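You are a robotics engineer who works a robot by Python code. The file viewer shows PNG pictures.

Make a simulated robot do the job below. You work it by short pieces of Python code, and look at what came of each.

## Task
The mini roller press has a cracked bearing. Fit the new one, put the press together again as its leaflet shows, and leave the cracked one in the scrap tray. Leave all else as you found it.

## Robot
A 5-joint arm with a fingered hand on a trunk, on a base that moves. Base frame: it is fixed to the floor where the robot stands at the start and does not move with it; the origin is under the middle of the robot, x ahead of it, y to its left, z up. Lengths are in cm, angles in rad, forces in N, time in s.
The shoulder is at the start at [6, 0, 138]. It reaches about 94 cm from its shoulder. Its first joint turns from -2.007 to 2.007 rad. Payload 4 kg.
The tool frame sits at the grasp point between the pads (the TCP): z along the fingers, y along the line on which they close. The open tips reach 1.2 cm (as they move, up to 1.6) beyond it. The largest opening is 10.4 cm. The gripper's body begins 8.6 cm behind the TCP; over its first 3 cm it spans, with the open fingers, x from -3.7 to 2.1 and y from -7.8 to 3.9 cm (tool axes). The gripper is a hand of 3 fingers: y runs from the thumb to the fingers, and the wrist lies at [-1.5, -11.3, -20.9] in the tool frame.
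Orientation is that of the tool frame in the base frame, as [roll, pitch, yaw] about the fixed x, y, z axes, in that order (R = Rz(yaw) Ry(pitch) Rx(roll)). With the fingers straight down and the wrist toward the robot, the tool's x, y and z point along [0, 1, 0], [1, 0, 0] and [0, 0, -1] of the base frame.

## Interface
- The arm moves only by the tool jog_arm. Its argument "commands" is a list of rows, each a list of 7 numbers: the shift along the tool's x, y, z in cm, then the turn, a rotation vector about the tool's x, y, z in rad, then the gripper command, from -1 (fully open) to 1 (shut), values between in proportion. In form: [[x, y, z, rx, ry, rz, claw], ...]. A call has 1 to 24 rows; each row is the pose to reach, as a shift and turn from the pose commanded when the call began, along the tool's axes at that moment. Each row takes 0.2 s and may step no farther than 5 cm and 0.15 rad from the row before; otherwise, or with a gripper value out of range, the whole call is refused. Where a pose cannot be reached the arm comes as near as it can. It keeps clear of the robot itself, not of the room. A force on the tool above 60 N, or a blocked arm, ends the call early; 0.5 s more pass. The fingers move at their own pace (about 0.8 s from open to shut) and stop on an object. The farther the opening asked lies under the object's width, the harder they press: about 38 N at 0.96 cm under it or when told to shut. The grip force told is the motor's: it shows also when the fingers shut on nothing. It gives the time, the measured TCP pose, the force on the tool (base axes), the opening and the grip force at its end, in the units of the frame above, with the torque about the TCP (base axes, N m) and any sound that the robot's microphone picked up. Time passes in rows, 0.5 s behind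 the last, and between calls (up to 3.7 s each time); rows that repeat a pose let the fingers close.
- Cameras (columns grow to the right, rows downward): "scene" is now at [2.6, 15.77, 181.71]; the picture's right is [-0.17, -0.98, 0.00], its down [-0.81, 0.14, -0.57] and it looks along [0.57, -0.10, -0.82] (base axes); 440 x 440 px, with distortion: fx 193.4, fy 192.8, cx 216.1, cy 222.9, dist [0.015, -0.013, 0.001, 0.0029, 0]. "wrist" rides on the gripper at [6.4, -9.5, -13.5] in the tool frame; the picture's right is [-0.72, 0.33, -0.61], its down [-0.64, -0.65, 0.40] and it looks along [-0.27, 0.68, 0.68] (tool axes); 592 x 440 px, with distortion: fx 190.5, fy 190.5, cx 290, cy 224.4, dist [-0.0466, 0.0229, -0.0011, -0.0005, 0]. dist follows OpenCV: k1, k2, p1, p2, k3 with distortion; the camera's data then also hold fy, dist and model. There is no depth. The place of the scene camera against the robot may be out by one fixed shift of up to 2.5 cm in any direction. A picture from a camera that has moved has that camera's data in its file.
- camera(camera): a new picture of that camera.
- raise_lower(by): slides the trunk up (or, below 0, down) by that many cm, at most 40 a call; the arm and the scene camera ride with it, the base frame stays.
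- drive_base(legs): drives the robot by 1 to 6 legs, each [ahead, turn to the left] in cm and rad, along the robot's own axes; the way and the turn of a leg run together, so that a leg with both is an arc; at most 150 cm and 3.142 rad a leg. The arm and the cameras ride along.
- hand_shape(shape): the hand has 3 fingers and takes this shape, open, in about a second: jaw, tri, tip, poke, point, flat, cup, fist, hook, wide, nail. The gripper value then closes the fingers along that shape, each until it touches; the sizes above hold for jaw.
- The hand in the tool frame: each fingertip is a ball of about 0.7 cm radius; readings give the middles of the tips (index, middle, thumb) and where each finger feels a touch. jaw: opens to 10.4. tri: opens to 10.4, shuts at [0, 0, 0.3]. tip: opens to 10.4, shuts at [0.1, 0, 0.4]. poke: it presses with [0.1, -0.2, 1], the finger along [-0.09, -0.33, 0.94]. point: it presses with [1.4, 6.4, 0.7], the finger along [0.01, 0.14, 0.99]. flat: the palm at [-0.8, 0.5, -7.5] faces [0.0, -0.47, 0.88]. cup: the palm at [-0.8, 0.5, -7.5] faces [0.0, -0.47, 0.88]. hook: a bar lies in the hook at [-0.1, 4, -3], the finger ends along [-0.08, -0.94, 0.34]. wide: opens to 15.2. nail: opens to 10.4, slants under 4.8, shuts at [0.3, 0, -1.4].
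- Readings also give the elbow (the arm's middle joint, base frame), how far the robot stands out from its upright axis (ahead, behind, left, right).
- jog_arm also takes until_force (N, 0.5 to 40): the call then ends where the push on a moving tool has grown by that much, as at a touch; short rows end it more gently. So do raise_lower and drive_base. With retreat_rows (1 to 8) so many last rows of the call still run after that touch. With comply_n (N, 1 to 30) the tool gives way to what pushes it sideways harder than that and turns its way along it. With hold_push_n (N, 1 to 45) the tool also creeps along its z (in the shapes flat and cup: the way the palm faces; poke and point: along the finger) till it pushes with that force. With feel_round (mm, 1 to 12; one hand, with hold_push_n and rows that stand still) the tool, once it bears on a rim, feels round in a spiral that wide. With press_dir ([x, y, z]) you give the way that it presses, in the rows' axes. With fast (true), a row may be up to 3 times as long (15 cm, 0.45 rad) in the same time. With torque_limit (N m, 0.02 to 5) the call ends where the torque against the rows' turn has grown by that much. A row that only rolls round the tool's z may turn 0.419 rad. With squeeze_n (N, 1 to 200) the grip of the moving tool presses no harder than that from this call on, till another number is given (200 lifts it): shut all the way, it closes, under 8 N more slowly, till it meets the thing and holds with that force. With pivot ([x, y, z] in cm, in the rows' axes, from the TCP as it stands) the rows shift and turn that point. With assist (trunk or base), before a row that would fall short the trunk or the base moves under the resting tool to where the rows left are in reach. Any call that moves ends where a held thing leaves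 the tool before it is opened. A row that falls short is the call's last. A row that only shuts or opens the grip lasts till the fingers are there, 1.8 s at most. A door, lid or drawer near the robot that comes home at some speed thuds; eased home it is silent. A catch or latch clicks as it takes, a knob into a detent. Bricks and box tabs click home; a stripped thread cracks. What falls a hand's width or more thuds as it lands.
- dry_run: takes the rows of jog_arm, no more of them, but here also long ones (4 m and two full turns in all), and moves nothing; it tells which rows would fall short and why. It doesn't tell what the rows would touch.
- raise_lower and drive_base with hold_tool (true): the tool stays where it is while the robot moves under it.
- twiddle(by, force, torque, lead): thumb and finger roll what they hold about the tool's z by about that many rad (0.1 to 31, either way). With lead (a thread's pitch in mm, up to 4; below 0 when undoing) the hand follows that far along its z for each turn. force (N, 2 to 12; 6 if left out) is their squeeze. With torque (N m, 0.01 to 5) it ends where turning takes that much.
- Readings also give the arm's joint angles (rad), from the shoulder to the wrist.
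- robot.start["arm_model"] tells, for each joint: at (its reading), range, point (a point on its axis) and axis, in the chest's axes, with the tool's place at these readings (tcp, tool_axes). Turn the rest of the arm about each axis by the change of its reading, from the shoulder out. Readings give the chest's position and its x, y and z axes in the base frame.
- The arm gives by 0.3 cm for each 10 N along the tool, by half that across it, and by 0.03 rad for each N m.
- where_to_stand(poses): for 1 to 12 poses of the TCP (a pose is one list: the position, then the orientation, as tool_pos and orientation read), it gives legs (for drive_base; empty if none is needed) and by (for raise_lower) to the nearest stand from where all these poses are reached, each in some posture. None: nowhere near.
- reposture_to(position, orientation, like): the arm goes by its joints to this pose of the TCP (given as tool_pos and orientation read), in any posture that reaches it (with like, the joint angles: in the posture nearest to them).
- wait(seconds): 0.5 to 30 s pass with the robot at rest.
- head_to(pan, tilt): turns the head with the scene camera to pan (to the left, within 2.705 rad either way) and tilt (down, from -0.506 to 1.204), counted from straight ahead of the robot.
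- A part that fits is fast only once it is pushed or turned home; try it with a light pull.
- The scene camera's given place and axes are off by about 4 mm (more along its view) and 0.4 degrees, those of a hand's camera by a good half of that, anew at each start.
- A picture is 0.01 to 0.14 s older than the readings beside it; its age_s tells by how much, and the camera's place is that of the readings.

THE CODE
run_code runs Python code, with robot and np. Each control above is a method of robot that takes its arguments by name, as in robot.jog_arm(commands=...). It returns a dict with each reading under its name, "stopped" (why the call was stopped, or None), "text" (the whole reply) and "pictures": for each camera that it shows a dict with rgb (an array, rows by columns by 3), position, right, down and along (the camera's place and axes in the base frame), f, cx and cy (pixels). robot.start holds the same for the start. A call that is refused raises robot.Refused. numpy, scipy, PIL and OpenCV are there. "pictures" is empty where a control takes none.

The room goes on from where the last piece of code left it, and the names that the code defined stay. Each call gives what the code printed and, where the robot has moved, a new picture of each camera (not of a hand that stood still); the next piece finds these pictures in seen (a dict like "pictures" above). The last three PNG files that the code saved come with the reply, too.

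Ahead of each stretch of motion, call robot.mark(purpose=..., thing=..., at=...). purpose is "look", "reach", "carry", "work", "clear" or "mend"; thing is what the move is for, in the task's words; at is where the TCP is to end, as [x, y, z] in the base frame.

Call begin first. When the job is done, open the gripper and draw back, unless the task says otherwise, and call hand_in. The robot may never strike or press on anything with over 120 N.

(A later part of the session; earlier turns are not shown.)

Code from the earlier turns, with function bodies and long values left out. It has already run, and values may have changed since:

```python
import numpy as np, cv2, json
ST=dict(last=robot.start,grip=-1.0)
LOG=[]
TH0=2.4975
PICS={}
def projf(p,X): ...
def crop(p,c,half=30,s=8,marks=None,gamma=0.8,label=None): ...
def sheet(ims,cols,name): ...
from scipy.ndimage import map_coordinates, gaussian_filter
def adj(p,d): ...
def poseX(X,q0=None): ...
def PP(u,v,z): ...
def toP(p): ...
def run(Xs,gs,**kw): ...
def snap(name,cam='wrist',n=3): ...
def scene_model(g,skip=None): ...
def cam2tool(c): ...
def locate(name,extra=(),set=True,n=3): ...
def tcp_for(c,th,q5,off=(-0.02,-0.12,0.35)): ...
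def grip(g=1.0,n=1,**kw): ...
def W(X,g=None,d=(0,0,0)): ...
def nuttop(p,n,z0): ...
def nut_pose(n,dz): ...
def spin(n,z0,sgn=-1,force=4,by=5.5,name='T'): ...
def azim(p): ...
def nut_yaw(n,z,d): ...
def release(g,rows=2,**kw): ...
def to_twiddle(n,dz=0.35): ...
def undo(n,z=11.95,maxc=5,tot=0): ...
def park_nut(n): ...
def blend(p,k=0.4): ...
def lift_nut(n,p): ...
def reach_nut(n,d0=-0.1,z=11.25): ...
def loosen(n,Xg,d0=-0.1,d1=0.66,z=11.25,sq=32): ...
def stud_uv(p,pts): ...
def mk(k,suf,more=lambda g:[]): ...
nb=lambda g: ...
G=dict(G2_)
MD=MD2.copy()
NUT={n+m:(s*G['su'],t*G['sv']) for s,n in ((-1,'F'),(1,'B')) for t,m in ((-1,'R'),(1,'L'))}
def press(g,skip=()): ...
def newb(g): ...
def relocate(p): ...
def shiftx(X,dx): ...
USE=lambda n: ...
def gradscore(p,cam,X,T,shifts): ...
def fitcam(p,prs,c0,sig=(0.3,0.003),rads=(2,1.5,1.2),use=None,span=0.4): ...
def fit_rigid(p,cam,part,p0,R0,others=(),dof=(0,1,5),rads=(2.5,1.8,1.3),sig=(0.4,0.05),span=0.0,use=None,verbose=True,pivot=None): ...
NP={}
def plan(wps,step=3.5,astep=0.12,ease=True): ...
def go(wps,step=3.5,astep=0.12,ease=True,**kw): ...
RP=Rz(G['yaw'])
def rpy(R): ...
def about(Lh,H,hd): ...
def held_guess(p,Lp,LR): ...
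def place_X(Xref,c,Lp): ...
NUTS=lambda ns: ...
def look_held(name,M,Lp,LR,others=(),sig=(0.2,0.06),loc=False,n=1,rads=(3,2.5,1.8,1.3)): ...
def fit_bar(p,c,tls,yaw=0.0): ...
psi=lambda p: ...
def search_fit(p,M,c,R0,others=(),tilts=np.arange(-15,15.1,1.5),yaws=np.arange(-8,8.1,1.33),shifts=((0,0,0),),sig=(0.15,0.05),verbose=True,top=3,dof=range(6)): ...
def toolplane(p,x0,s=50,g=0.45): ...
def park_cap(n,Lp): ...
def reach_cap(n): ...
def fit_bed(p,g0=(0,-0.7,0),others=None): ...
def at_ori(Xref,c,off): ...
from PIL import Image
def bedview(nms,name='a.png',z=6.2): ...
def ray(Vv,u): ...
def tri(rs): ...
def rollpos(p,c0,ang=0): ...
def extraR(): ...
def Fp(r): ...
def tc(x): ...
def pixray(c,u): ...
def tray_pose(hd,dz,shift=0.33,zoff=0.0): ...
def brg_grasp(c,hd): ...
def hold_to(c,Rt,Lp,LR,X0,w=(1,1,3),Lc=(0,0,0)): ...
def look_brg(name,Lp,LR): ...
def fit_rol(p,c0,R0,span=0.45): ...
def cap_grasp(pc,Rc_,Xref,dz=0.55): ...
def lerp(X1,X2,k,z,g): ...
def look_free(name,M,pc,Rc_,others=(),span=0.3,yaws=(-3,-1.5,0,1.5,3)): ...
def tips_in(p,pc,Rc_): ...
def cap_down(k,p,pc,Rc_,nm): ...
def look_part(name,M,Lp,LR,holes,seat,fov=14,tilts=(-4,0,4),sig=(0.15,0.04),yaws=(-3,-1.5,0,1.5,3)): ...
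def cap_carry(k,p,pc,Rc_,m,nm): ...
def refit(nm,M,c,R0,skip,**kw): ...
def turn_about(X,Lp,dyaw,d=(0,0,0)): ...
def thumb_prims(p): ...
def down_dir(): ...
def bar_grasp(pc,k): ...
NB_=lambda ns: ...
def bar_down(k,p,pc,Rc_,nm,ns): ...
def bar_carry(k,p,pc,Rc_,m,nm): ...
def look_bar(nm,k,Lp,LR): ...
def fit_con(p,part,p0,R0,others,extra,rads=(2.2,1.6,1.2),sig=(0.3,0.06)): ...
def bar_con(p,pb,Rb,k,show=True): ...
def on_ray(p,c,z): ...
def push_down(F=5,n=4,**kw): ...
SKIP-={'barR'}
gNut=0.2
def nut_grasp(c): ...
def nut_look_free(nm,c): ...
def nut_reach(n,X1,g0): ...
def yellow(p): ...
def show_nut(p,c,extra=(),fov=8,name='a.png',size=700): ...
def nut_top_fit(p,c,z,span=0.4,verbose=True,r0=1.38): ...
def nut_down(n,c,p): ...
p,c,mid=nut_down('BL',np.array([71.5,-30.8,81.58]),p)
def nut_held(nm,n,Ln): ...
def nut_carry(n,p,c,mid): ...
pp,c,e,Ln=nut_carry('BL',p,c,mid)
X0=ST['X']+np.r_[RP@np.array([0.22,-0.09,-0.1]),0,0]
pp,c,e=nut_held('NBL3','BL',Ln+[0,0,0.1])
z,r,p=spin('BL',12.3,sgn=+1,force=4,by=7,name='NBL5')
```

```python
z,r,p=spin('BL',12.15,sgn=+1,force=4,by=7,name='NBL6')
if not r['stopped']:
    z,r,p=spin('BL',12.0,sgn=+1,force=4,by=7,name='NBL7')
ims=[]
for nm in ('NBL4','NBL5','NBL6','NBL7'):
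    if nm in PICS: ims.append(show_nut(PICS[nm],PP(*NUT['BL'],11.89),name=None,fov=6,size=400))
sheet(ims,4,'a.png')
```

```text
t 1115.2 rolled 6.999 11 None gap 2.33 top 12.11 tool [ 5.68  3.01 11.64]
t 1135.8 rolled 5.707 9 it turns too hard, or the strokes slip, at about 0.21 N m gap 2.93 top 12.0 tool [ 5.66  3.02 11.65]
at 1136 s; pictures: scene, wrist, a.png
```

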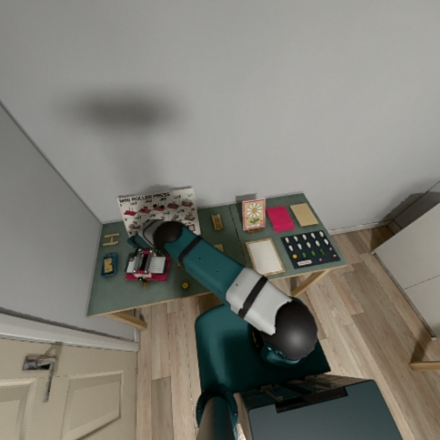

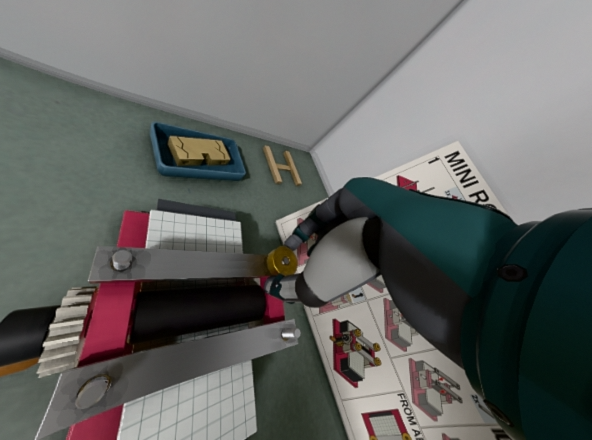

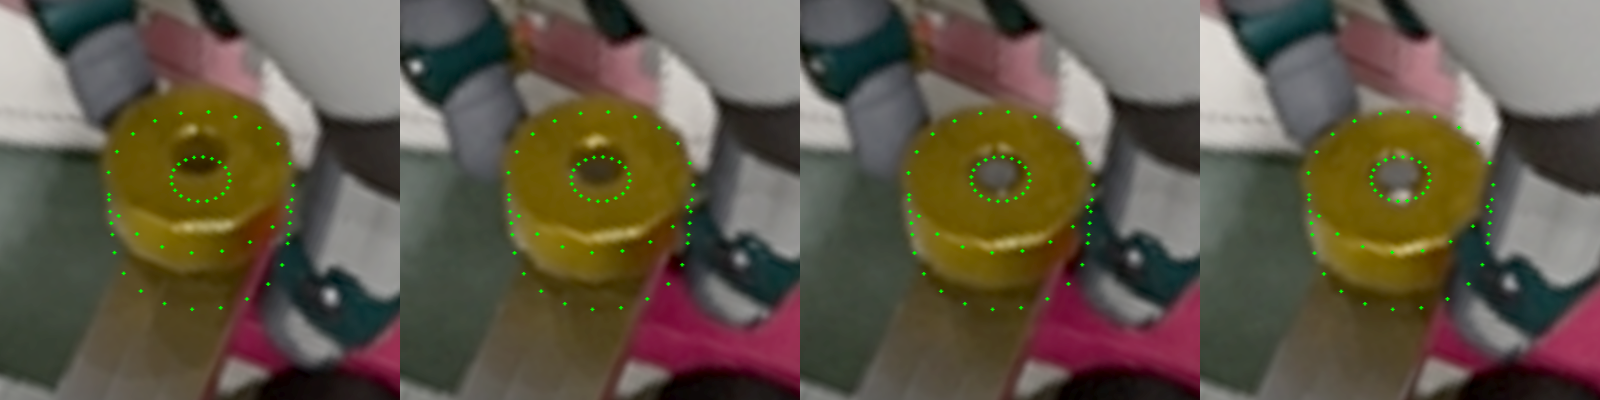

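```python
def tighten_grip(n,p,d0=0.35,z=11.25):
    blend(p,0.6);ST['grip']=0.4
    Xa=nut_yaw(n,z,d0)
    r=go([W(ST['X'],0.3,(0,0,0.01)),W(Xa,0.3)],astep=0.12,ease=False)
    p=locate('T'+n+'0',set=False);t,R=p['loc'];mid=t+R@((np.array(p['tips'][0])+p['tips'][2])/2);e=toP(mid)-np.r_[NUT[n],z];print('tips middle error',e)
    blend(p,0.6)
    r=run([Xa,Xa],[0.3,0.3]);r=grip(1,1,squeeze_n=8);r=grip(1,3,squeeze_n=25);print(Fp(r),r['fingertips'])
    return r
def tighten_to(n,d0,d1,d2,z=11.25,sx=0.2,full=0.5):
    ds=np.linspace(d1,d2,max(2,int(np.ceil(abs(d2-d1)/0.05)))+1)[1:]
    Xs=[shiftx(nut_yaw(n,z,d),sx*min(1,(d0-d)/full)) for d in ds];Xs+=[Xs[-1]]*2
    r=run(Xs,[1]*len(Xs),torque_limit=0.36);print(Fp(r),'Tz',r['wrist_torque'][2],r['fingertips']);return r
r=tighten_grip('BL',p)
r=tighten_to('BL',0.35,0.35,0.0)
p=snap('TBLa',n=2)
sheet([crop(PICS[nm],(283,265),30,8,label=nm) for nm in ('TBL0','TBLa')],2,'a.png')
```

```text
t 1137.2 stop None | uvz [ 5.61  2.89 11.65] F [-0.2, 0.5, -0.5] T [-0.01, 0.0, -0.01] gap 3.82 grip 0.0 tips [-0.02, 2.46, 0.38] [0.01, -2.57, 0.31]
    {"joints allow a turn about the tool's z of": [0.0, 0.0]}
locate n 363 med 0.37 uvz [ 5.52  3.   11.5 ] vs plan [ 0.02  0.03 -0.09] [2.57 1.23] vs reading [-0.09  0.11 -0.15] cam corr [-0.04 -0.01  0.03] [ 0.93 -1.87 -0.93]
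tips middle error [ 0.02  0.02 -0.08]
t 1137.8 stop None | uvz [ 5.61  2.84 11.69] F [0.4, 0.4, 0.3] T [0.01, -0.02, -0.02] gap 3.82 grip 0.1 tips [-0.02, 2.46, 0.38] [0.01, -2.57, 0.31]
    {"joints allow a turn about the tool's z of": [0.0, 0.0]}
t 1138.8 stop None | uvz [ 5.77  2.73 11.73] F [1.0, 1.5, 0.7] T [0.05, -0.02, -0.04] gap 2.43 grip 7.8 tips [0.11, 1.89, 0.34] [0.0, -1.92, 0.3]
    {'mean force': [0.2, 0.06, -0.18], 'touch': [[0.21, 1.51, 0.36], None, [-0.12, -1.28, 0.31]], "joints allow a turn about the tool's z of": [0.0, 0.0]}
t 1139.9 stop None | uvz [ 5.69  2.85 11.56] F [0.1, 0.6, 0.0] T [0.0, -0.02, -0.08] gap 2.19 grip 25.2 tips [0.06, 1.78, 0.39] [0.18, -1.71, 0.17]
    {'mean force': [0.3, 1.18, -0.1], 'touch': [[0.11, 1.53, 0.31], None, [0.03, -1.21, 0.23]], "joints allow a turn about the tool's z of": [0.0, 0.0]}
[-0.38  1.16 -0.1 ] [[0.06, 1.78, 0.39], [-0.87, -0.28, -5.81], [0.18, -1.71, 0.17]]
t 1143.9 stop None | uvz [ 5.79  2.83 11.81] F [-0.9, 0.8, -1.7] T [0.02, -0.06, 0.02] gap 2.06 grip 25.4 tips [0.35, 1.63, 0.4] [-0.44, -1.63, 0.22]
    {'mean force': [-0.47, 2.1, -2.32], 'touch': [[0.26, 1.27, 0.38], None, [-0.34, -1.23, 0.2]], "joints allow a turn about the tool's z of": [0.0, 0.0]}
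[-1.52  1.52 -2.32] Tz 0.02 [[0.35, 1.63, 0.4], [-0.87, -0.28, -5.81], [-0.44, -1.63, 0.22]]
at 1145 s; pictures: scene, wrist, a.png
```

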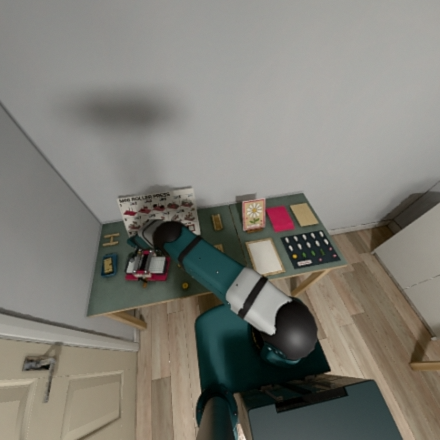

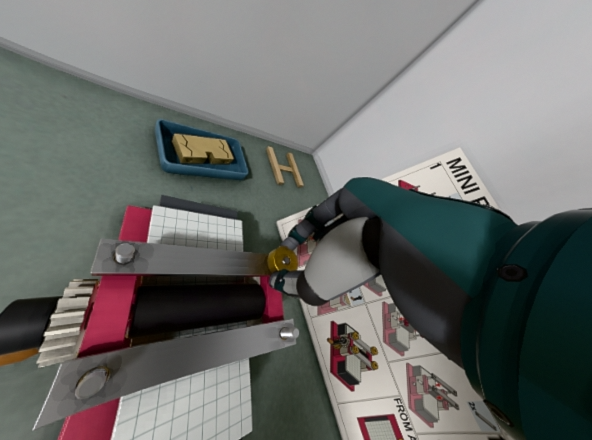

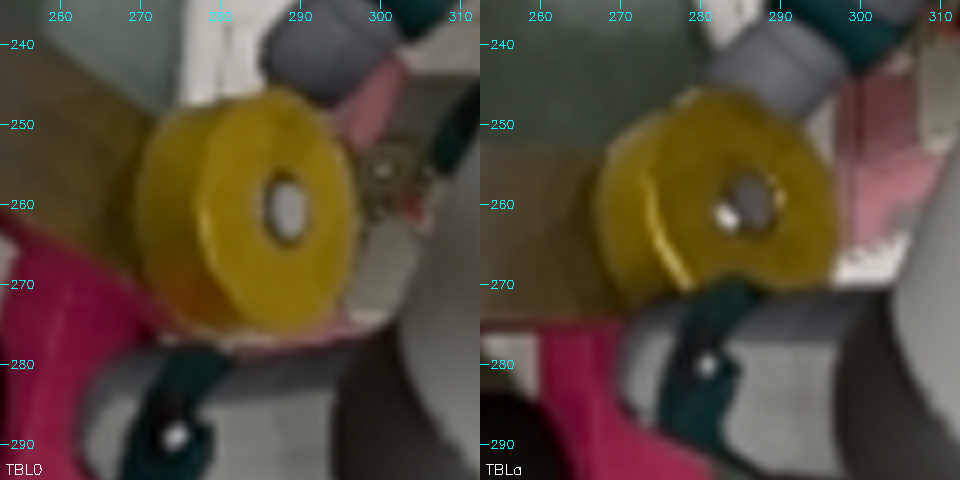

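```python
r=tighten_to('BL',0.35,0.0,-0.25)
p=snap('TBLb',n=2)
sheet([crop(PICS[nm],(283,265),30,8,label=nm) for nm in ('TBLa','TBLb')],2,'a.png')
for r_ in LOG:
    if 296<r_['clock']<310 or 411<r_['clock']<425 or 543<r_['clock']<556: print(r_['clock'],r_['joint angles'][-1],r_['wrist_torque'],r_['fingertips'][0],r_['fingertips'][2],r_['touch'][0],r_['touch'][2])
```

```text
t 1151.5 stop stopped in row 7: the held thing left the tool; the commanded pose is now the measured one | uvz [ 5.94  3.71 11.89] F [7.7, 4.9, -4.1] T [0.02, 0.0, 0.04] gap 0.88 grip 24.9 tips [0.14, 0.94, 0.33] [0.99, 0.84, -0.52]
    {'mean force': [7.97, 5.29, -2.94], 'touch': [[0.26, 0.73, 0.07], None, None], "joints allow a turn about the tool's z of": [0.0, 0.0], 'stopped in row 7': 'the held thing left the tool; the commanded pose is now the measured one'}
[ 3.91  8.73 -2.94] Tz 0.04 [[0.14, 0.94, 0.33], [-0.86, -0.2, -5.95], [0.99, 0.84, -0.52]]
296.3 0.134 [0.02, -0.04, -0.01] [0.23, 1.67, 0.4] [-0.05, -1.79, 0.17] [0.14, 1.22, 0.43] [0.15, -1.3, 0.31]
302.1 -0.684 [-0.01, 0.11, -0.27] [-0.04, 1.69, 0.37] [0.63, -1.66, 0.11] [0.09, 1.37, 0.42] [0.51, -1.24, 0.28]
308.9 -0.89 [-0.01, 0.05, -0.04] [0.0, 1.65, 0.36] [0.1, -1.79, 0.31] [0.11, 1.24, 0.42] [0.09, -1.47, 0.33]
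411.9 0.08 [-0.03, -0.04, -0.03] [0.04, 1.52, 0.44] [-0.03, -1.82, 0.23] [0.21, 1.28, 0.43] [0.14, -1.4, 0.24]
418.1 -0.834 [0.03, 0.03, -0.32] [-0.04, 1.71, 0.34] [0.35, -1.69, 0.26] [0.13, 1.31, 0.32] [0.37, -1.31, 0.36]
424.0 -1.016 [-0.1, 0.08, 0.04] [-0.01, 1.5, 0.19] [0.14, -1.93, 0.34] [0.05, 1.15, 0.34] [0.07, -1.56, 0.28]
543.8 0.031 [0.0, 0.02, 0.08] [-0.04, 1.77, 0.29] [-0.17, -1.78, 0.32] [-0.21, 1.42, 0.33] [-0.15, -1.27, 0.29]
549.1 -0.625 [0.01, 0.1, -0.22] [-0.04, 1.77, 0.29] [0.67, -1.58, 0.21] [0.13, 1.46, 0.24] [0.56, -1.18, 0.27]
555.8 -0.939 [-0.02, 0.02, 0.03] [0.06, 1.56, 0.32] [-0.12, -1.69, 0.21] [-0.04, 1.36, 0.28] [-0.21, -1.36, 0.27]
at 1153 s; pictures: scene, wrist, a.png
```

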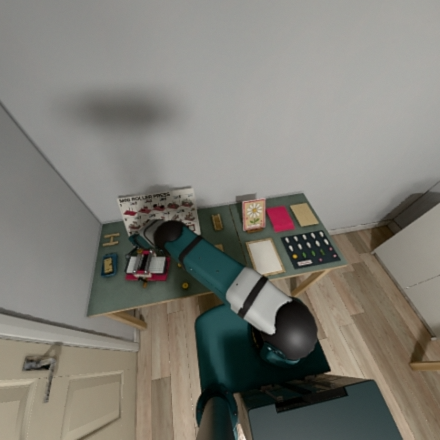

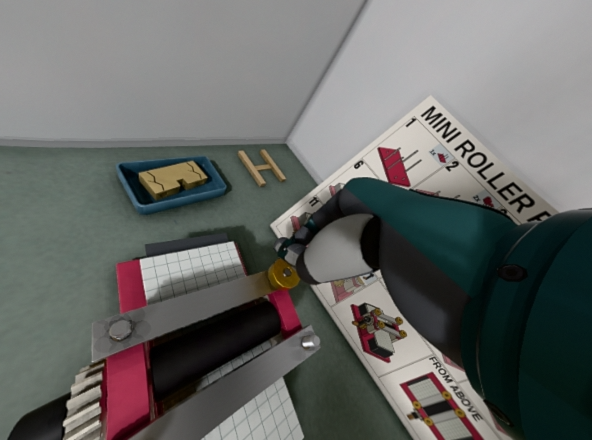

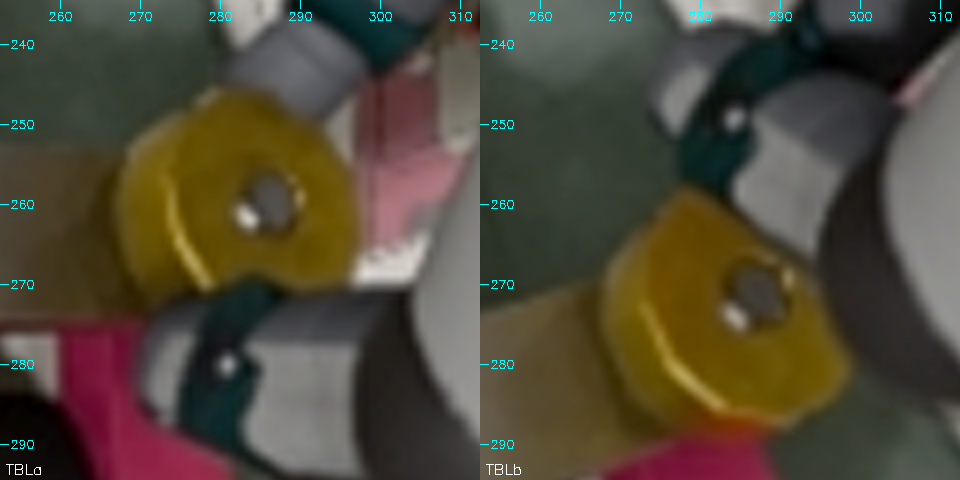

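```python
robot.mark(purpose='mend',thing='thumb nut',at=list(nut_pose('BL',0.35)[:3]))
r=grip(1,2,squeeze_n=2)
X1=ST['X'].copy()
Xh=nut_pose('BL',2.3)
r=go([W(X1,1,(0,0,1.0)),W(X1,1,(0,0,1.9)),W(Xh,0.3)],step=1.0)
r=grip(0.3,2)
pp=locate('TBLc',set=False)
Image.fromarray(pp['rgb']).resize((1184,880),Image.LANCZOS).save('w.png')
```

```text
t 1154.4 stop None | uvz [ 6.01  3.78 12.11] F [5.4, 5.0, 2.1] T [-0.01, 0.0, 0.0] gap 0.12 grip 3.6 tips [0.04, 1.0, 0.46] [0.95, 0.53, -0.15]
    {'mean force': [7.06, 5.03, -0.7], 'touch': [None, None, [0.37, 0.51, 0.17]], "joints allow a turn about the tool's z of": [0.0, 0.0]}
t 1156.3 stop None | uvz [ 5.44  2.6  13.75] F [0.7, 0.1, -0.3] T [0.03, -0.01, -0.03] gap 3.54 grip 0.0 tips [0.0, 2.45, 0.4] [-0.04, -2.63, 0.3]
    {"joints allow a turn about the tool's z of": [0.0, 0.0]}
t 1156.9 stop None | uvz [ 5.48  2.57 13.74] F [0.4, -0.6, -0.4] T [0.0, -0.01, -0.02] gap 3.68 grip 0.1 tips [0.0, 2.45, 0.4] [-0.04, -2.63, 0.3]
    {'mean force': [-0.06, -0.02, -0.07], "joints allow a turn about the tool's z of": [0.0, 0.0]}
locate n 342 med 0.32 uvz [ 5.3   2.82 13.71] vs plan [-0.31 -0.1  -0.09] [ 5.   -0.38] vs reading [-0.18  0.25 -0.03] cam corr [-0.07 -0.18  0.02] [-0.05 -2.41 -4.49]
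at 1157 s; pictures: scene, wrist, w.png
```

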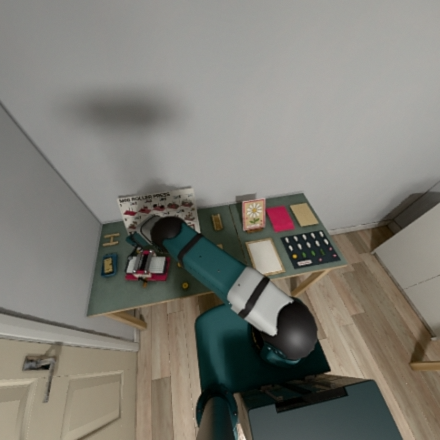

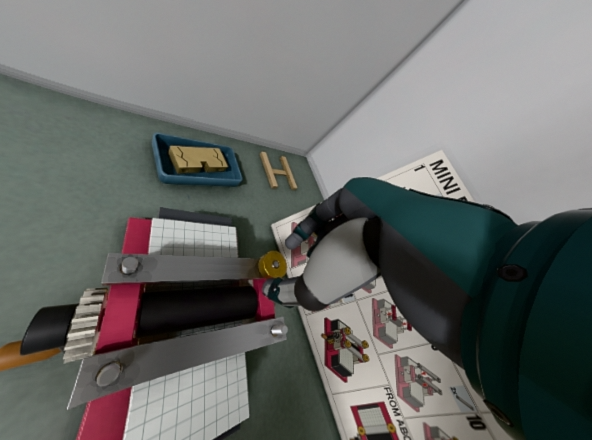

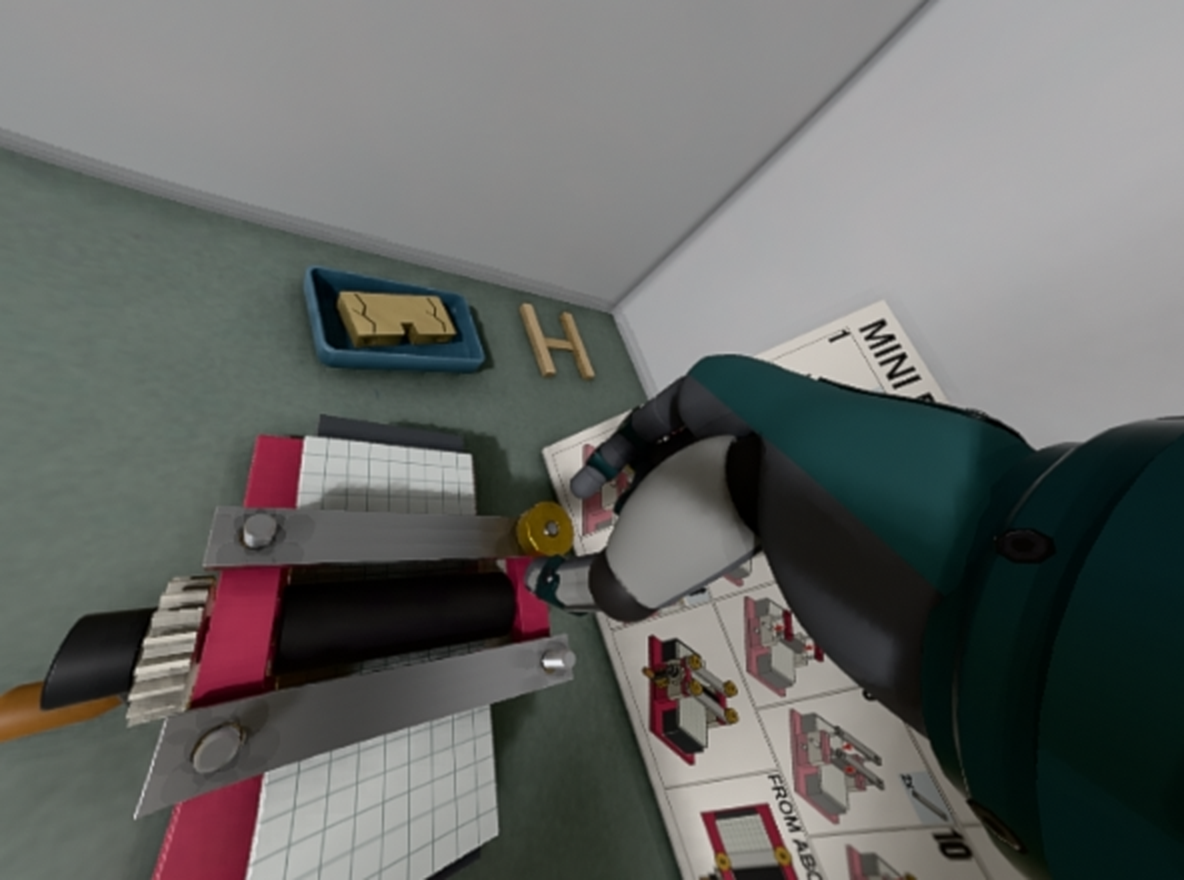

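```python
blend(pp,0.7)
robot.mark(purpose='work',thing='thumb nut',at=list(nut_pose('BL',0.35)[:3]))
r=go([W(nut_pose('BL',1.2),0.3),W(nut_pose('BL',0.35),0.3)],step=0.8,until_force=4)
pp=locate('NBL8',set=False)
z,r,p=spin('BL',12.0,sgn=+1,force=12,by=2.0,name='NBL9')
p0=dict(PICS['GBL']);p0['cam']=fitcam(p0,scene_model({**G,'x':G['x0'],'y':G['y0'],'yaw':G['yaw0']},p0['skip']),adj(p0,MD))[0]
ims=[show_nut(PICS[nm],PP(*NUT['BL'],11.89),name=None,fov=5,size=450) for nm in ('NBL7','NBL8','NBL9')]
p1=dict(PICS['H2']);ims.append(show_nut(p1,PP(*NUT['BL'],11.89),name=None,fov=5,size=450))
sheet(ims,4,'a.png')
```

```text
t 1158.0 stop None | uvz [ 5.66  2.62 11.95] F [0.0, 0.2, 0.4] T [0.01, 0.02, 0.0] gap 3.68 grip 0.1 tips [0.0, 2.45, 0.4] [-0.04, -2.63, 0.3]
    {"joints allow a turn about the tool's z of": [0.0, 0.0]}
locate n 316 med 0.30 uvz [ 5.51  2.82 12.01] vs plan [-0.1  -0.11  0.16] [-0.54 -4.95] vs reading [-0.15  0.19  0.06] cam corr [-0.21 -0.19 -0.03] [ 0.53  3.79 -4.39]
t 1165.2 rolled 1.326 2 it turns too hard, or the strokes slip, at about 0.11 N m gap 3.04 top 11.96 tool [ 5.5   2.82 11.94]
at 1165 s; pictures: scene, wrist, a.png
```

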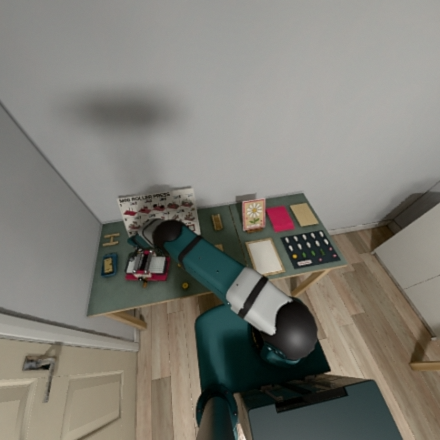

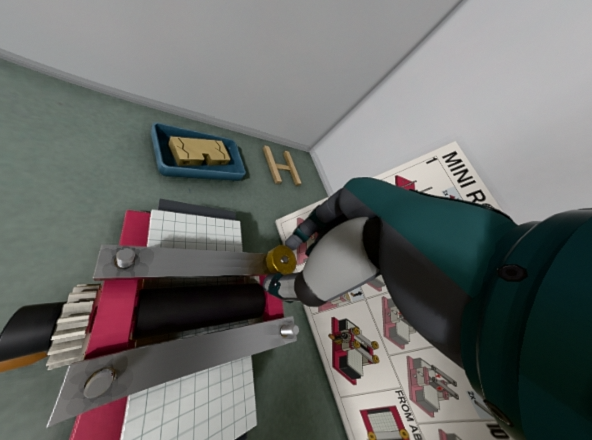

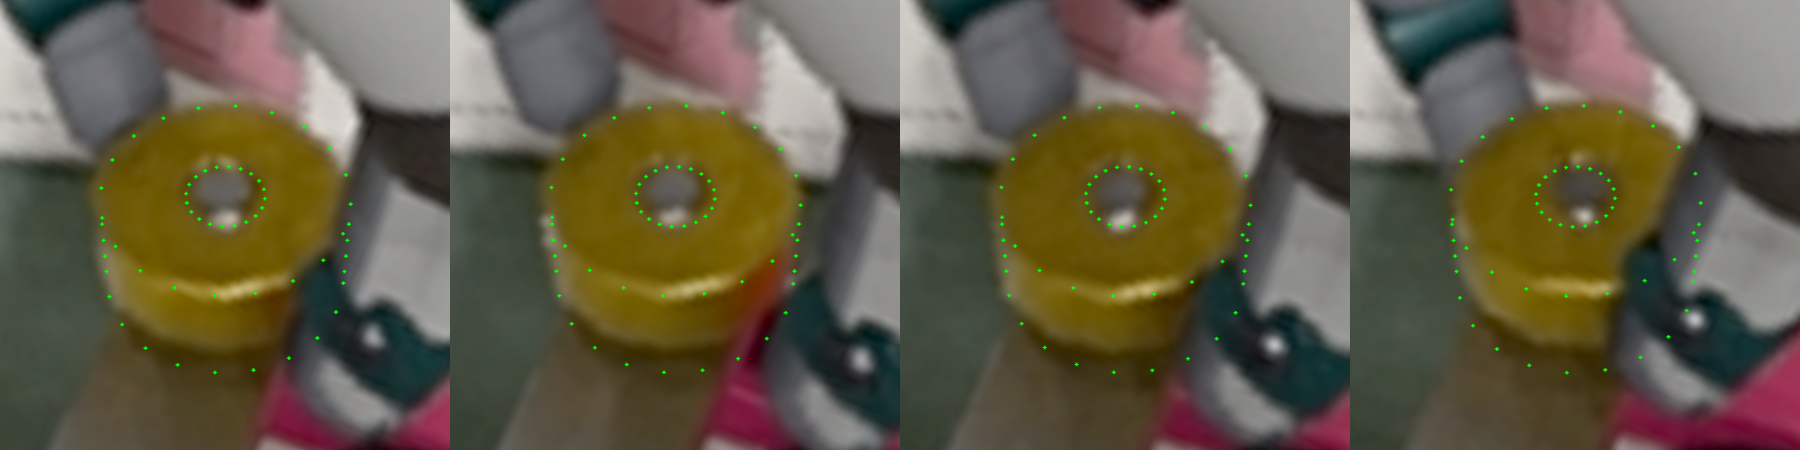

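```python
blend(p,0.8)
X=nut_pose('BL',0.1)
r=run([X,X],[0.3,0.3],until_force=4)
pp=locate('NBL10',set=False)
z,r,p=spin('BL',12.0,sgn=+1,force=12,by=2.0,name='NBL11')
p=snap('NBL12',n=4);p['cam']=PICS['NBL11']['cam']
ims=[show_nut(PICS[nm],PP(*NUT['BL'],11.89),name=None,fov=4,size=500) for nm in ('NBL8','NBL10','NBL12')]
sheet(ims,3,'a.png')
```

```text
t 1166.1 stop None | uvz [ 5.69  2.73 11.6 ] F [-0.1, -0.2, 0.2] T [0.02, 0.04, 0.0] gap 3.38 grip 0.0 tips [-0.05, 2.52, 0.45] [0.01, -2.61, 0.28]
    {"joints allow a turn about the tool's z of": [0.0, 0.0]}
locate n 319 med 0.33 uvz [ 5.57  2.84 11.52] vs plan [-0.04 -0.1  -0.08] [-2.03  1.54] vs reading [-0.12  0.12 -0.09] cam corr [-0.14 -0.03  0.02] [-0.69 -2.23 -3.74]
t 1173.4 rolled 1.292 2 it turns too hard, or the strokes slip, at about 0.14 N m gap 2.79 top 12.02 tool [ 5.53  2.87 11.53]
at 1173 s; pictures: scene, wrist, a.png
```

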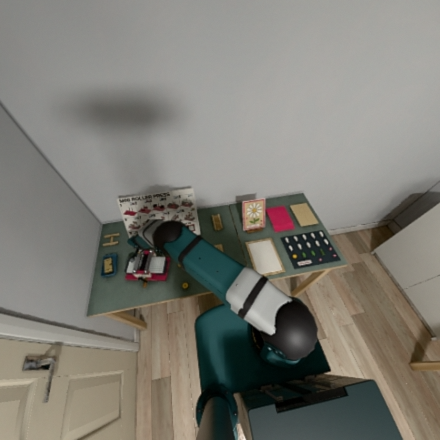

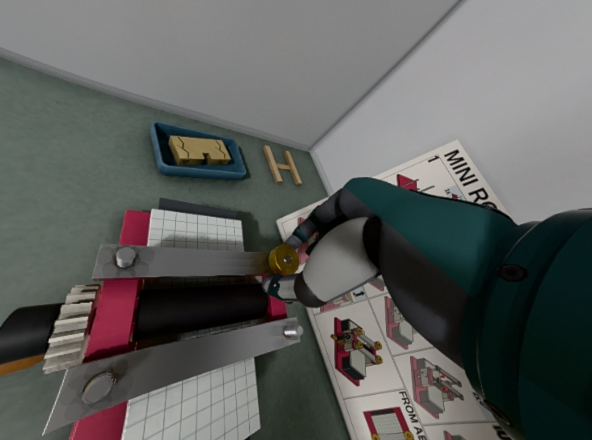

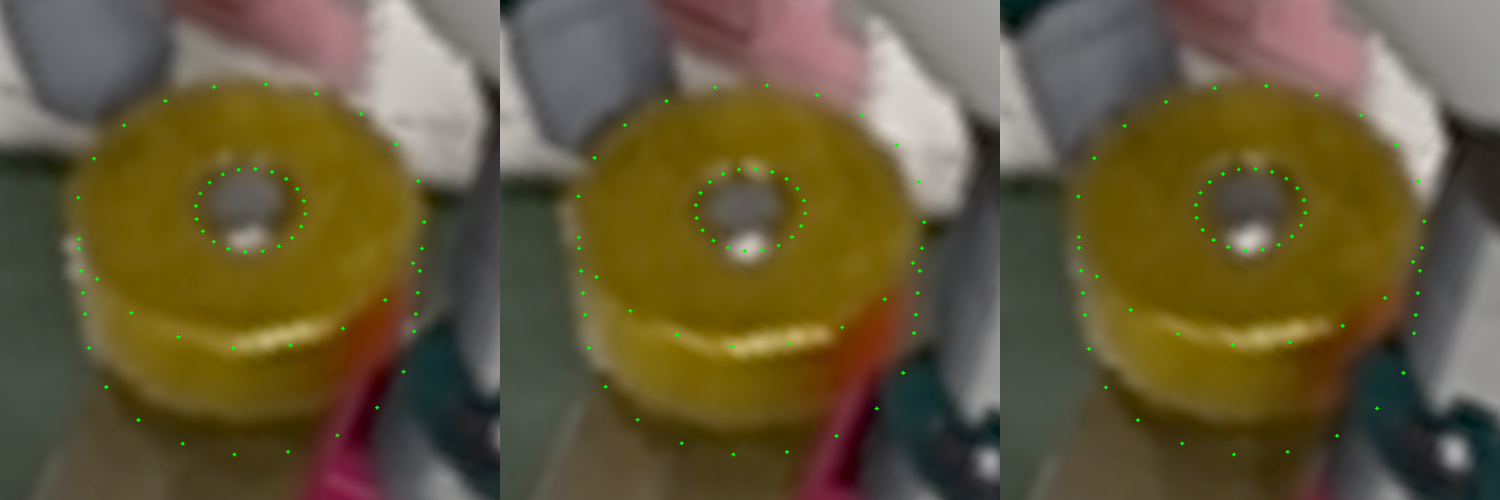

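```python
SKIP-={'nutBL'};pBL=p
ims=[]
for nm,n in (('NBL1','FL'),('NBL1','BR'),('m2','FR'),('m3','FR')):
    p_=PICS[nm]
    try:
        c_=nut_top_fit(p_,NP[n],81.55,span=0.8);print(nm,n,c_[:2]-NP[n][:2])
    except Exception as e: c_=np.r_[NP[n][:2],81.55];print(e)
    ims.append(show_nut(p_,c_,name=None,fov=7,size=350))
s=snap('s2','scene',n=4)
ims.append(crop(s,(182,275),25,7,marks=projf(s,np.array([np.r_[NP[n][:2],81.5] for n in ('FR','FL','BR')]))))
sheet(ims,5,'a.png')
```

```text
top [ 65.52 -21.75  81.55] n 72 med 0.011
NBL1 FL [-0.05 -0.06]
top [ 61.5  -25.56  81.55] n 72 med 0.010
NBL1 BR [-0.02 -0.06]
too many indices for array: array is 1-dimensional, but 2 were indexed
too many indices for array: array is 1-dimensional, but 2 were indexed
at 1173 s; pictures: a.png
```

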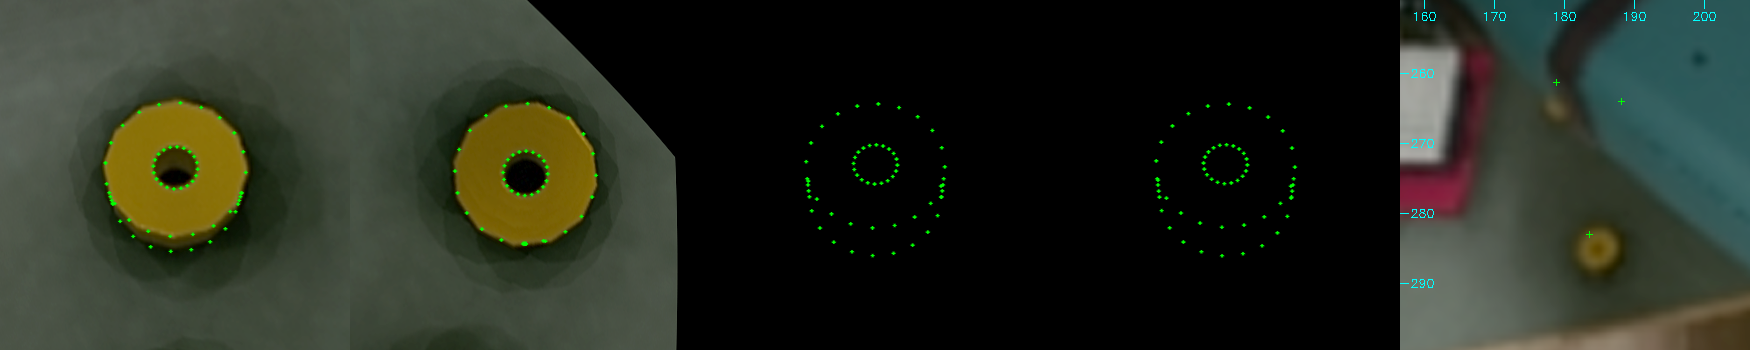

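```python
NP['FL']=np.array([65.52,-21.74,80.2]);NP['BR']=np.array([61.49,-25.55,80.2])
def nut_reach(n):
    X1=ST['X'].copy();XC=nut_grasp(NP[n]);y=poseX(XC)[1][:,1]
    robot.mark(purpose='reach',thing='thumb nut',at=list(XC[:3]))
    XV=XC+np.r_[-1.1*y+[0,0,2.1],0,0]
    r=go([W(X1,0.3,(0,0,0.6)),W(X1,gNut,(0,0,2.0)),lerp(X1,XV,0.08,94.6,gNut),lerp(X1,XV,0.35,94.3,gNut),lerp(X1,XV,0.7,90.5,gNut),lerp(X1,XV,0.94,86.2,gNut),W(XV,gNut)],step=[1.0,1.6,2.8,2.8,2.8,2.8,2.8])
    p=snap('N'+n+'0',n=3);p['cam']=adj(p,MD);p['loc']=cam2tool(p['cam'])
    c=nut_top_fit(p,NP[n],81.55,span=0.9);show_nut(p,c);print('moved',c[:2]-NP[n][:2],'reading - plan',p['loc'][0]-ST['X'][:3]);return p,c
def nut_down(n,c,p):
    XC=nut_grasp(c-(p['loc'][0]-ST['X'][:3])*0.6)
    r=go([W(XC,gNut,(0,0,1.5)),W(XC,gNut)],step=0.9,until_force=3)
    p=snap('N'+n+'1',n=3);p['cam']=adj(p,MD);p['loc']=cam2tool(p['cam'])
    c=nut_top_fit(p,c,81.55,span=0.4);show_nut(p,c);t,R=p['loc']
    mid=t+R@((np.array(p['tips'][0])+p['tips'][2])/2);print('tips middle - nut top',mid-c,'in tool',R.T@(c-mid),'reading - plan',t-ST['X'][:3])
    return p,c,mid
blend(pBL,0.6);ST['grip']=0.4
p,c=nut_reach('FR')
```

```text
Traceback (most recent call last):
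  File "code185", line 17, in <module>
    blend(pBL,0.6);ST['grip']=0.4
    ~~~~~^^^^^^^^^
  File "code60", line 2, in blend
    def blend(p,k=0.4): ST['X']=ST['X']+k*(toX(*p['loc'])-ST['X'])
                                                ~^^^^^^^
KeyError: 'loc'
at 1173 s; pictures: none, as the robot has not moved
```

```python
blend(PICS['NBL11'],0.6);ST['grip']=0.4
p,c=nut_reach('FR')
```

```text
t 1177.2 stop None | uvz [ -9.63 -22.72   3.56] F [-0.6, 0.9, -0.5] T [-0.01, 0.01, -0.01] gap 3.92 grip 0.0 tips [0.08, 2.68, 0.39] [0.01, -2.8, 0.32]
    {"joints allow a turn about the tool's z of": [0.0, 0.0]}
top [ 53.07 -18.85  81.55] n 53 med 0.012
moved [-0.16 -0.03] reading - plan [-0.1   0.02  0.12]
at 1177 s; pictures: scene, wrist, a.png
```

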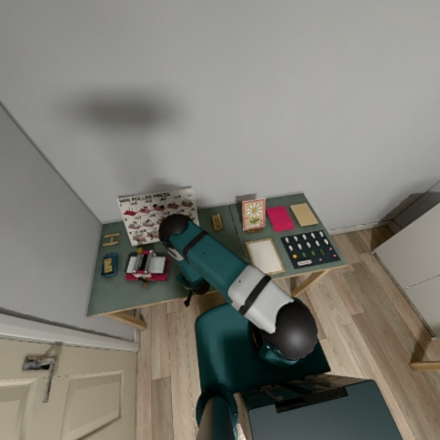

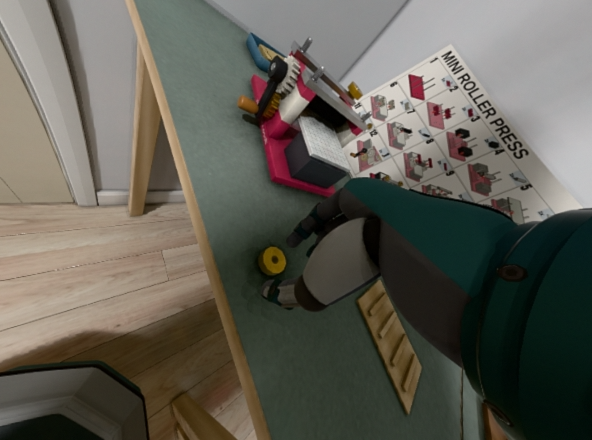

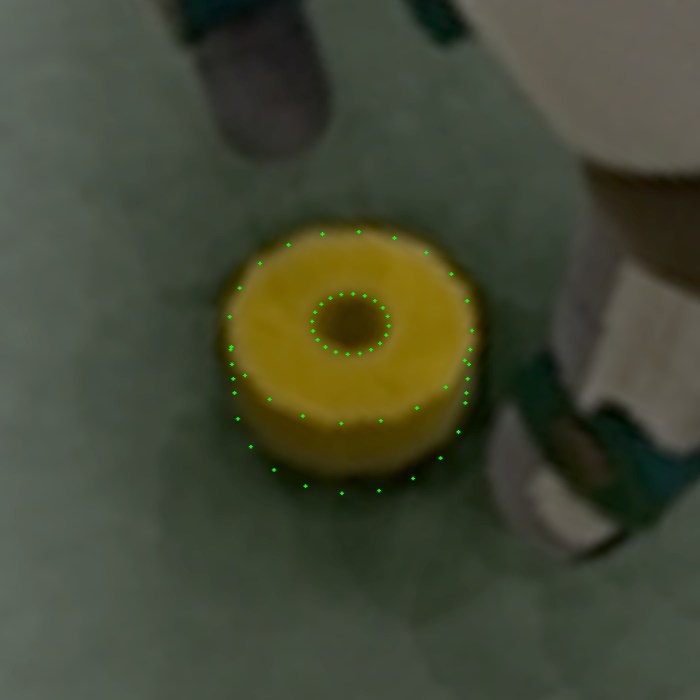

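```python
def hole_in_tool(p):
    """middle of the held nut's dark hole, on the plane midway between the tips (tool frame)"""
    t,R=p['loc'];ym=(p['tips'][0][1]+p['tips'][2][1])/2;cam=p['cam'];A=p['rgb'].astype(float);I=gaussian_filter(A[...,0]+A[...,1],0.6)
    u0=projf(cam,(t+R@np.array([0,ym,0.0]))[None])[0];yy,xx=np.mgrid[:I.shape[0],:I.shape[1]]
    k=np.where(np.hypot(xx-u0[0],yy-u0[1])<5,I,1e9).argmin();u=np.array([xx.flat[k],yy.flat[k]],float)
    for _ in range(3):
        d=np.hypot(xx-u[0],yy-u[1]);bg=np.median(I[(d>6.5)&(d<9)]);w=np.clip(bg-I-0.15*(bg-I.flat[k]),0,None)*(d<6);u=np.array([(w*xx).sum(),(w*yy).sum()])/w.sum()
    o=R.T@(np.array(cam['position'])-t);d=R.T@pixray(cam,u);return o+d*(ym-o[1])/d[1]
for nm in ('NBL2','NBL3'):
    p_=PICS[nm];h=hole_in_tool(p_);t,R=p_['loc'];print(nm,h,toP(t+R@h)-np.r_[NUT['BL'],0])
def nut_held(nm,n,Ln=None):
    p=locate(nm,set=False);t,R=p['loc'];h=hole_in_tool(p);c=t+R@h;e=toP(c)-np.r_[NUT[n],0]
    ef=toP(t+R@np.array([0,h[1],0]))-np.r_[NUT[n],0];print('hole in tool',h,'error',e,'by fingers alone',ef)
    show_nut(p,c,[a for a in scene_model(G) if a['name'][:3] in('stu','bar')],fov=9,size=800)
    return p,e,ef
p,c,mid=nut_down('FR',c,p)
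pp,e,ef,Ln=nut_carry('FR',p,c,mid)
```

```text
NBL2 [-0.14 -0.04  0.15] [-0.18  0.11 13.38]
NBL3 [-0.11 -0.06  0.04] [-0.    0.03 12.33]
t 1178.7 stop None | uvz [ -8.96 -22.15   1.29] F [0.4, 0.9, -0.1] T [-0.03, 0.0, -0.03] gap 3.92 grip 0.0 tips [0.08, 2.68, 0.39] [0.01, -2.8, 0.32]
    {"joints allow a turn about the tool's z of": [0.0, 0.0]}
top [ 53.15 -18.89  81.55] n 43 med 0.011
tips middle - nut top [-0.08  0.08 -0.26] in tool [-0.1   0.05 -0.26] reading - plan [-0.06  0.    0.15]
t 1179.4 stop None | uvz [ -8.83 -21.95   1.29] F [0.0, -0.3, 0.2] T [0.02, -0.01, 0.02] gap 3.92 grip 0.0 tips [0.08, 2.68, 0.39] [0.01, -2.8, 0.32]
    {"joints allow a turn about the tool's z of": [0.0, 0.0]}
t 1180.9 stop None | uvz [ -8.82 -21.94   1.28] F [0.5, -0.1, 0.5] T [-0.02, -0.01, 0.01] gap 2.48 grip 7.1 tips [0.14, 1.88, 0.42] [0.01, -1.77, 0.28]
    {'mean force': [-0.04, -0.07, 0.07], 'touch': [[0.25, 1.53, 0.4], None, [0.13, -1.27, 0.22]], "joints allow a turn about the tool's z of": [0.0, 0.0]}
t 1181.3 stop None | uvz [ -8.82 -21.94   1.28] F [-0.4, 0.3, 0.0] T [0.01, 0.03, 0.0] gap 2.29 grip 7.0 tips [0.14, 1.88, 0.42] [0.01, -1.77, 0.28]
    {'mean force': [0.18, -0.35, 0.26], 'touch': [[0.18, 1.51, 0.44], None, [0.15, -1.23, 0.33]], "joints allow a turn about the tool's z of": [0.0, 0.0]}
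t 1184.1 stop None | uvz [-5.39 -2.81 14.19] F [-0.5, 0.1, -0.2] T [-0.03, 0.02, -0.04] gap 2.3 grip 7.3 tips [0.14, 1.88, 0.42] [0.01, -1.77, 0.28]
    {'touch': [[0.17, 1.6, 0.47], None, [0.05, -1.29, 0.28]], "joints allow a turn about the tool's z of": [0.0, 0.0]}
t 1184.4 stop None | uvz [-5.41 -2.84 14.21] F [-0.8, 0.1, -1.3] T [0.03, 0.01, -0.01] gap 2.3 grip 6.5 tips [0.14, 1.88, 0.42] [0.01, -1.77, 0.28]
    {'mean force': [0.26, -0.09, -0.43], 'touch': [[0.18, 1.5, 0.36], None, [0.11, -1.15, 0.33]], "joints allow a turn about the tool's z of": [0.0, 0.0]}
locate n 284 med 0.26 uvz [-5.67 -2.88 14.23] vs plan [-0.18 -0.05  0.15] [-0.54  2.32] vs reading [-0.25 -0.03  0.02] cam corr [-0.12 -0.23  0.01] [ 0.35 -0.4  -0.85]
hole in tool [0.18 0.05 0.06] error [-0.21  0.16 14.17] by fingers alone [-0.05  0.07 14.23]
at 1184 s; pictures: scene, wrist, a.png
```

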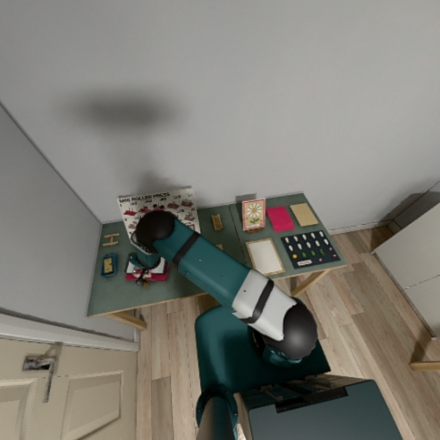

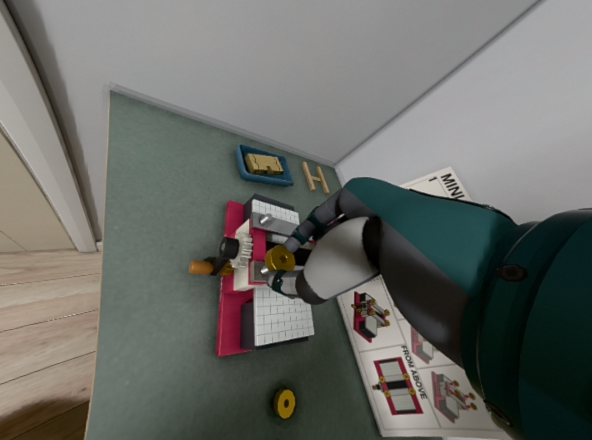

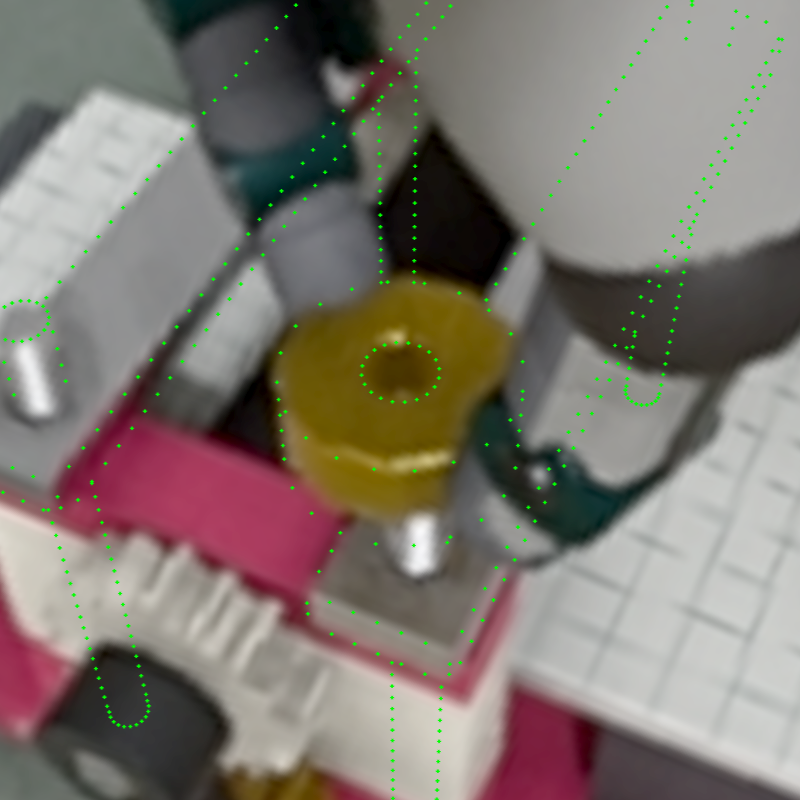

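```python
def nut_on(n,e,nrows=10):
    X0=ST['X']+np.r_[RP@np.array([-e[0],-e[1]+0.03,13.65-e[2]]),0,0]
    r=run([X0+np.r_[0,0,0.2,0,0],X0,X0],[1]*3)
    r=push_down(3,nrows)
    return nut_held('N'+n+'3',n)
pp,e,ef=nut_on('FR',e)
```

```text
t 1185.3 stop None | uvz [-5.2  -3.02 13.56] F [0.2, -0.3, -0.7] T [-0.02, 0.04, 0.02] gap 2.25 grip 6.6 tips [0.14, 1.88, 0.42] [0.01, -1.77, 0.28]
    {'touch': [[0.25, 1.59, 0.43], None, [0.07, -1.27, 0.25]], "joints allow a turn about the tool's z of": [0.0, 0.0]}
t 1187.6 stop None | uvz [-5.29 -3.15 12.48] F [-0.1, 0.1, 1.2] T [0.0, -0.04, -0.01] gap 2.16 grip 7.1 tips [0.06, 1.85, 0.38] [0.09, -1.87, 0.31]
    {'mean force': [0.1, 0.08, -0.31], 'touch': [[0.21, 1.41, 0.42], None, [0.16, -1.29, 0.29]], "joints allow a turn about the tool's z of": [0.0, 0.0]}
[ 0.04  0.12 -0.31]
locate n 273 med 0.24 uvz [-5.4  -3.03 12.51] vs plan [-0.11  0.12  0.03] [-0.07  0.32] vs reading [-0.11  0.12  0.03] cam corr [-0.03  0.02 -0.06] [-0.29  0.9  -2.89]
hole in tool [ 0.24 -0.01  0.14] error [-0.02 -0.02 12.38] by fingers alone [ 0.18 -0.14 12.51]
at 1189 s; pictures: scene, wrist, a.png
```

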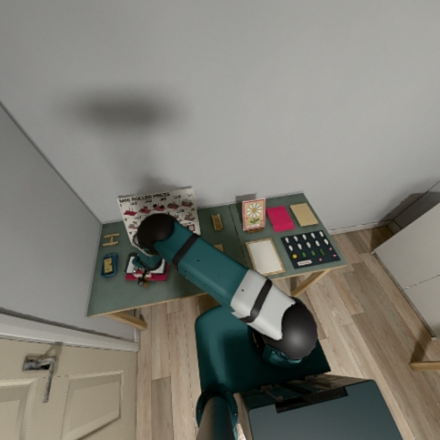

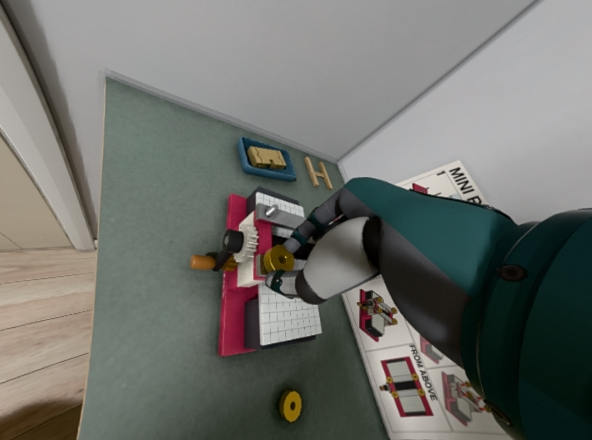

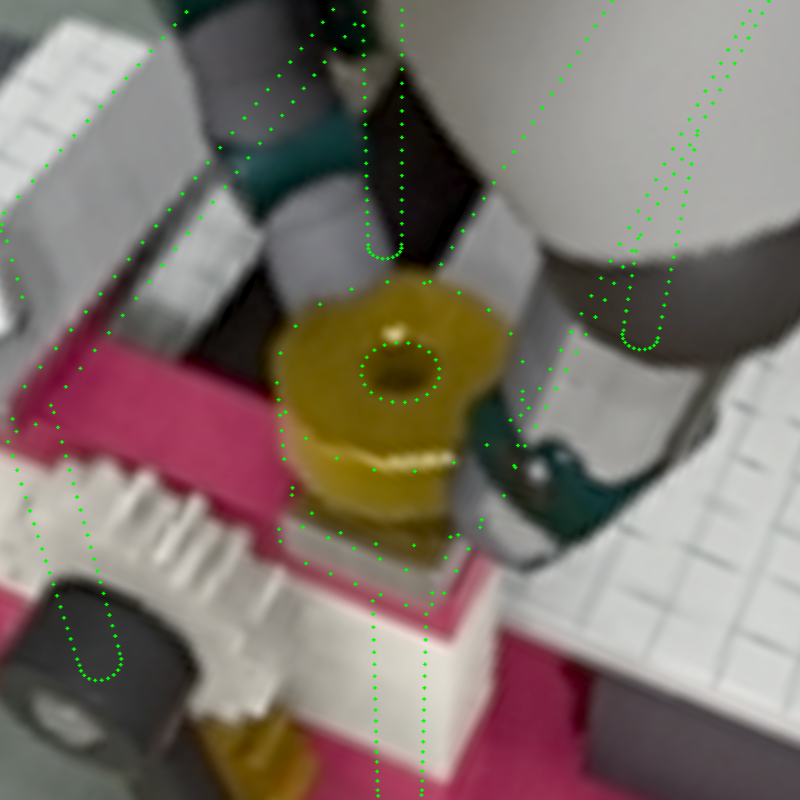

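```python
def run_down(n,pp,dz=0.2):
    blend(pp,0.6);robot.mark(purpose='work',thing='thumb nut',at=list(nut_pose(n,dz)[:3]))
    r=to_twiddle(n,dz)
    p=locate('N'+n+'4',set=False);z0=nuttop(p,n,12.4);print('top before',z0);nms=['N'+n+'4']
    for i,zz in enumerate((12.3,12.15,12.0,12.0)):
        nms.append('N%s%d'%(n,5+i));z,r,p=spin(n,zz,sgn=+1,force=4,by=7,name=nms[-1])
        if r['stopped'] or (i==0 and z is not None and z0 is not None and z>z0-0.07): break
    sheet([show_nut(PICS[nm],PP(*NUT[n],11.89),name=None,fov=5,size=360) for nm in nms],5,'a.png');return p
pN=run_down('FR',pp)
```

```text
t 1191.6 stop None | uvz [-5.39 -2.89 11.51] F [0.0, 0.4, -0.4] T [0.0, -0.02, 0.02] gap 3.45 grip 0.1 tips [0.03, 2.53, 0.42] [0.06, -2.64, 0.26]
    {"joints allow a turn about the tool's z of": [0.0, 0.0]}
locate n 270 med 0.33 uvz [-5.59 -2.83 11.61] vs plan [-0.04  0.02 -0.09] [0.7  2.87] vs reading [-0.21  0.06  0.1 ] cam corr [-0.04 -0.16 -0.04] [ 0.16  0.44 -1.29]
top before 12.5
t 1198.9 rolled 1.484 2 it turns too hard, or the strokes slip, at about 0.06 N m gap 2.85 top 12.48 tool [-5.61 -2.83 11.54]
at 1199 s; pictures: scene, wrist, a.png
```

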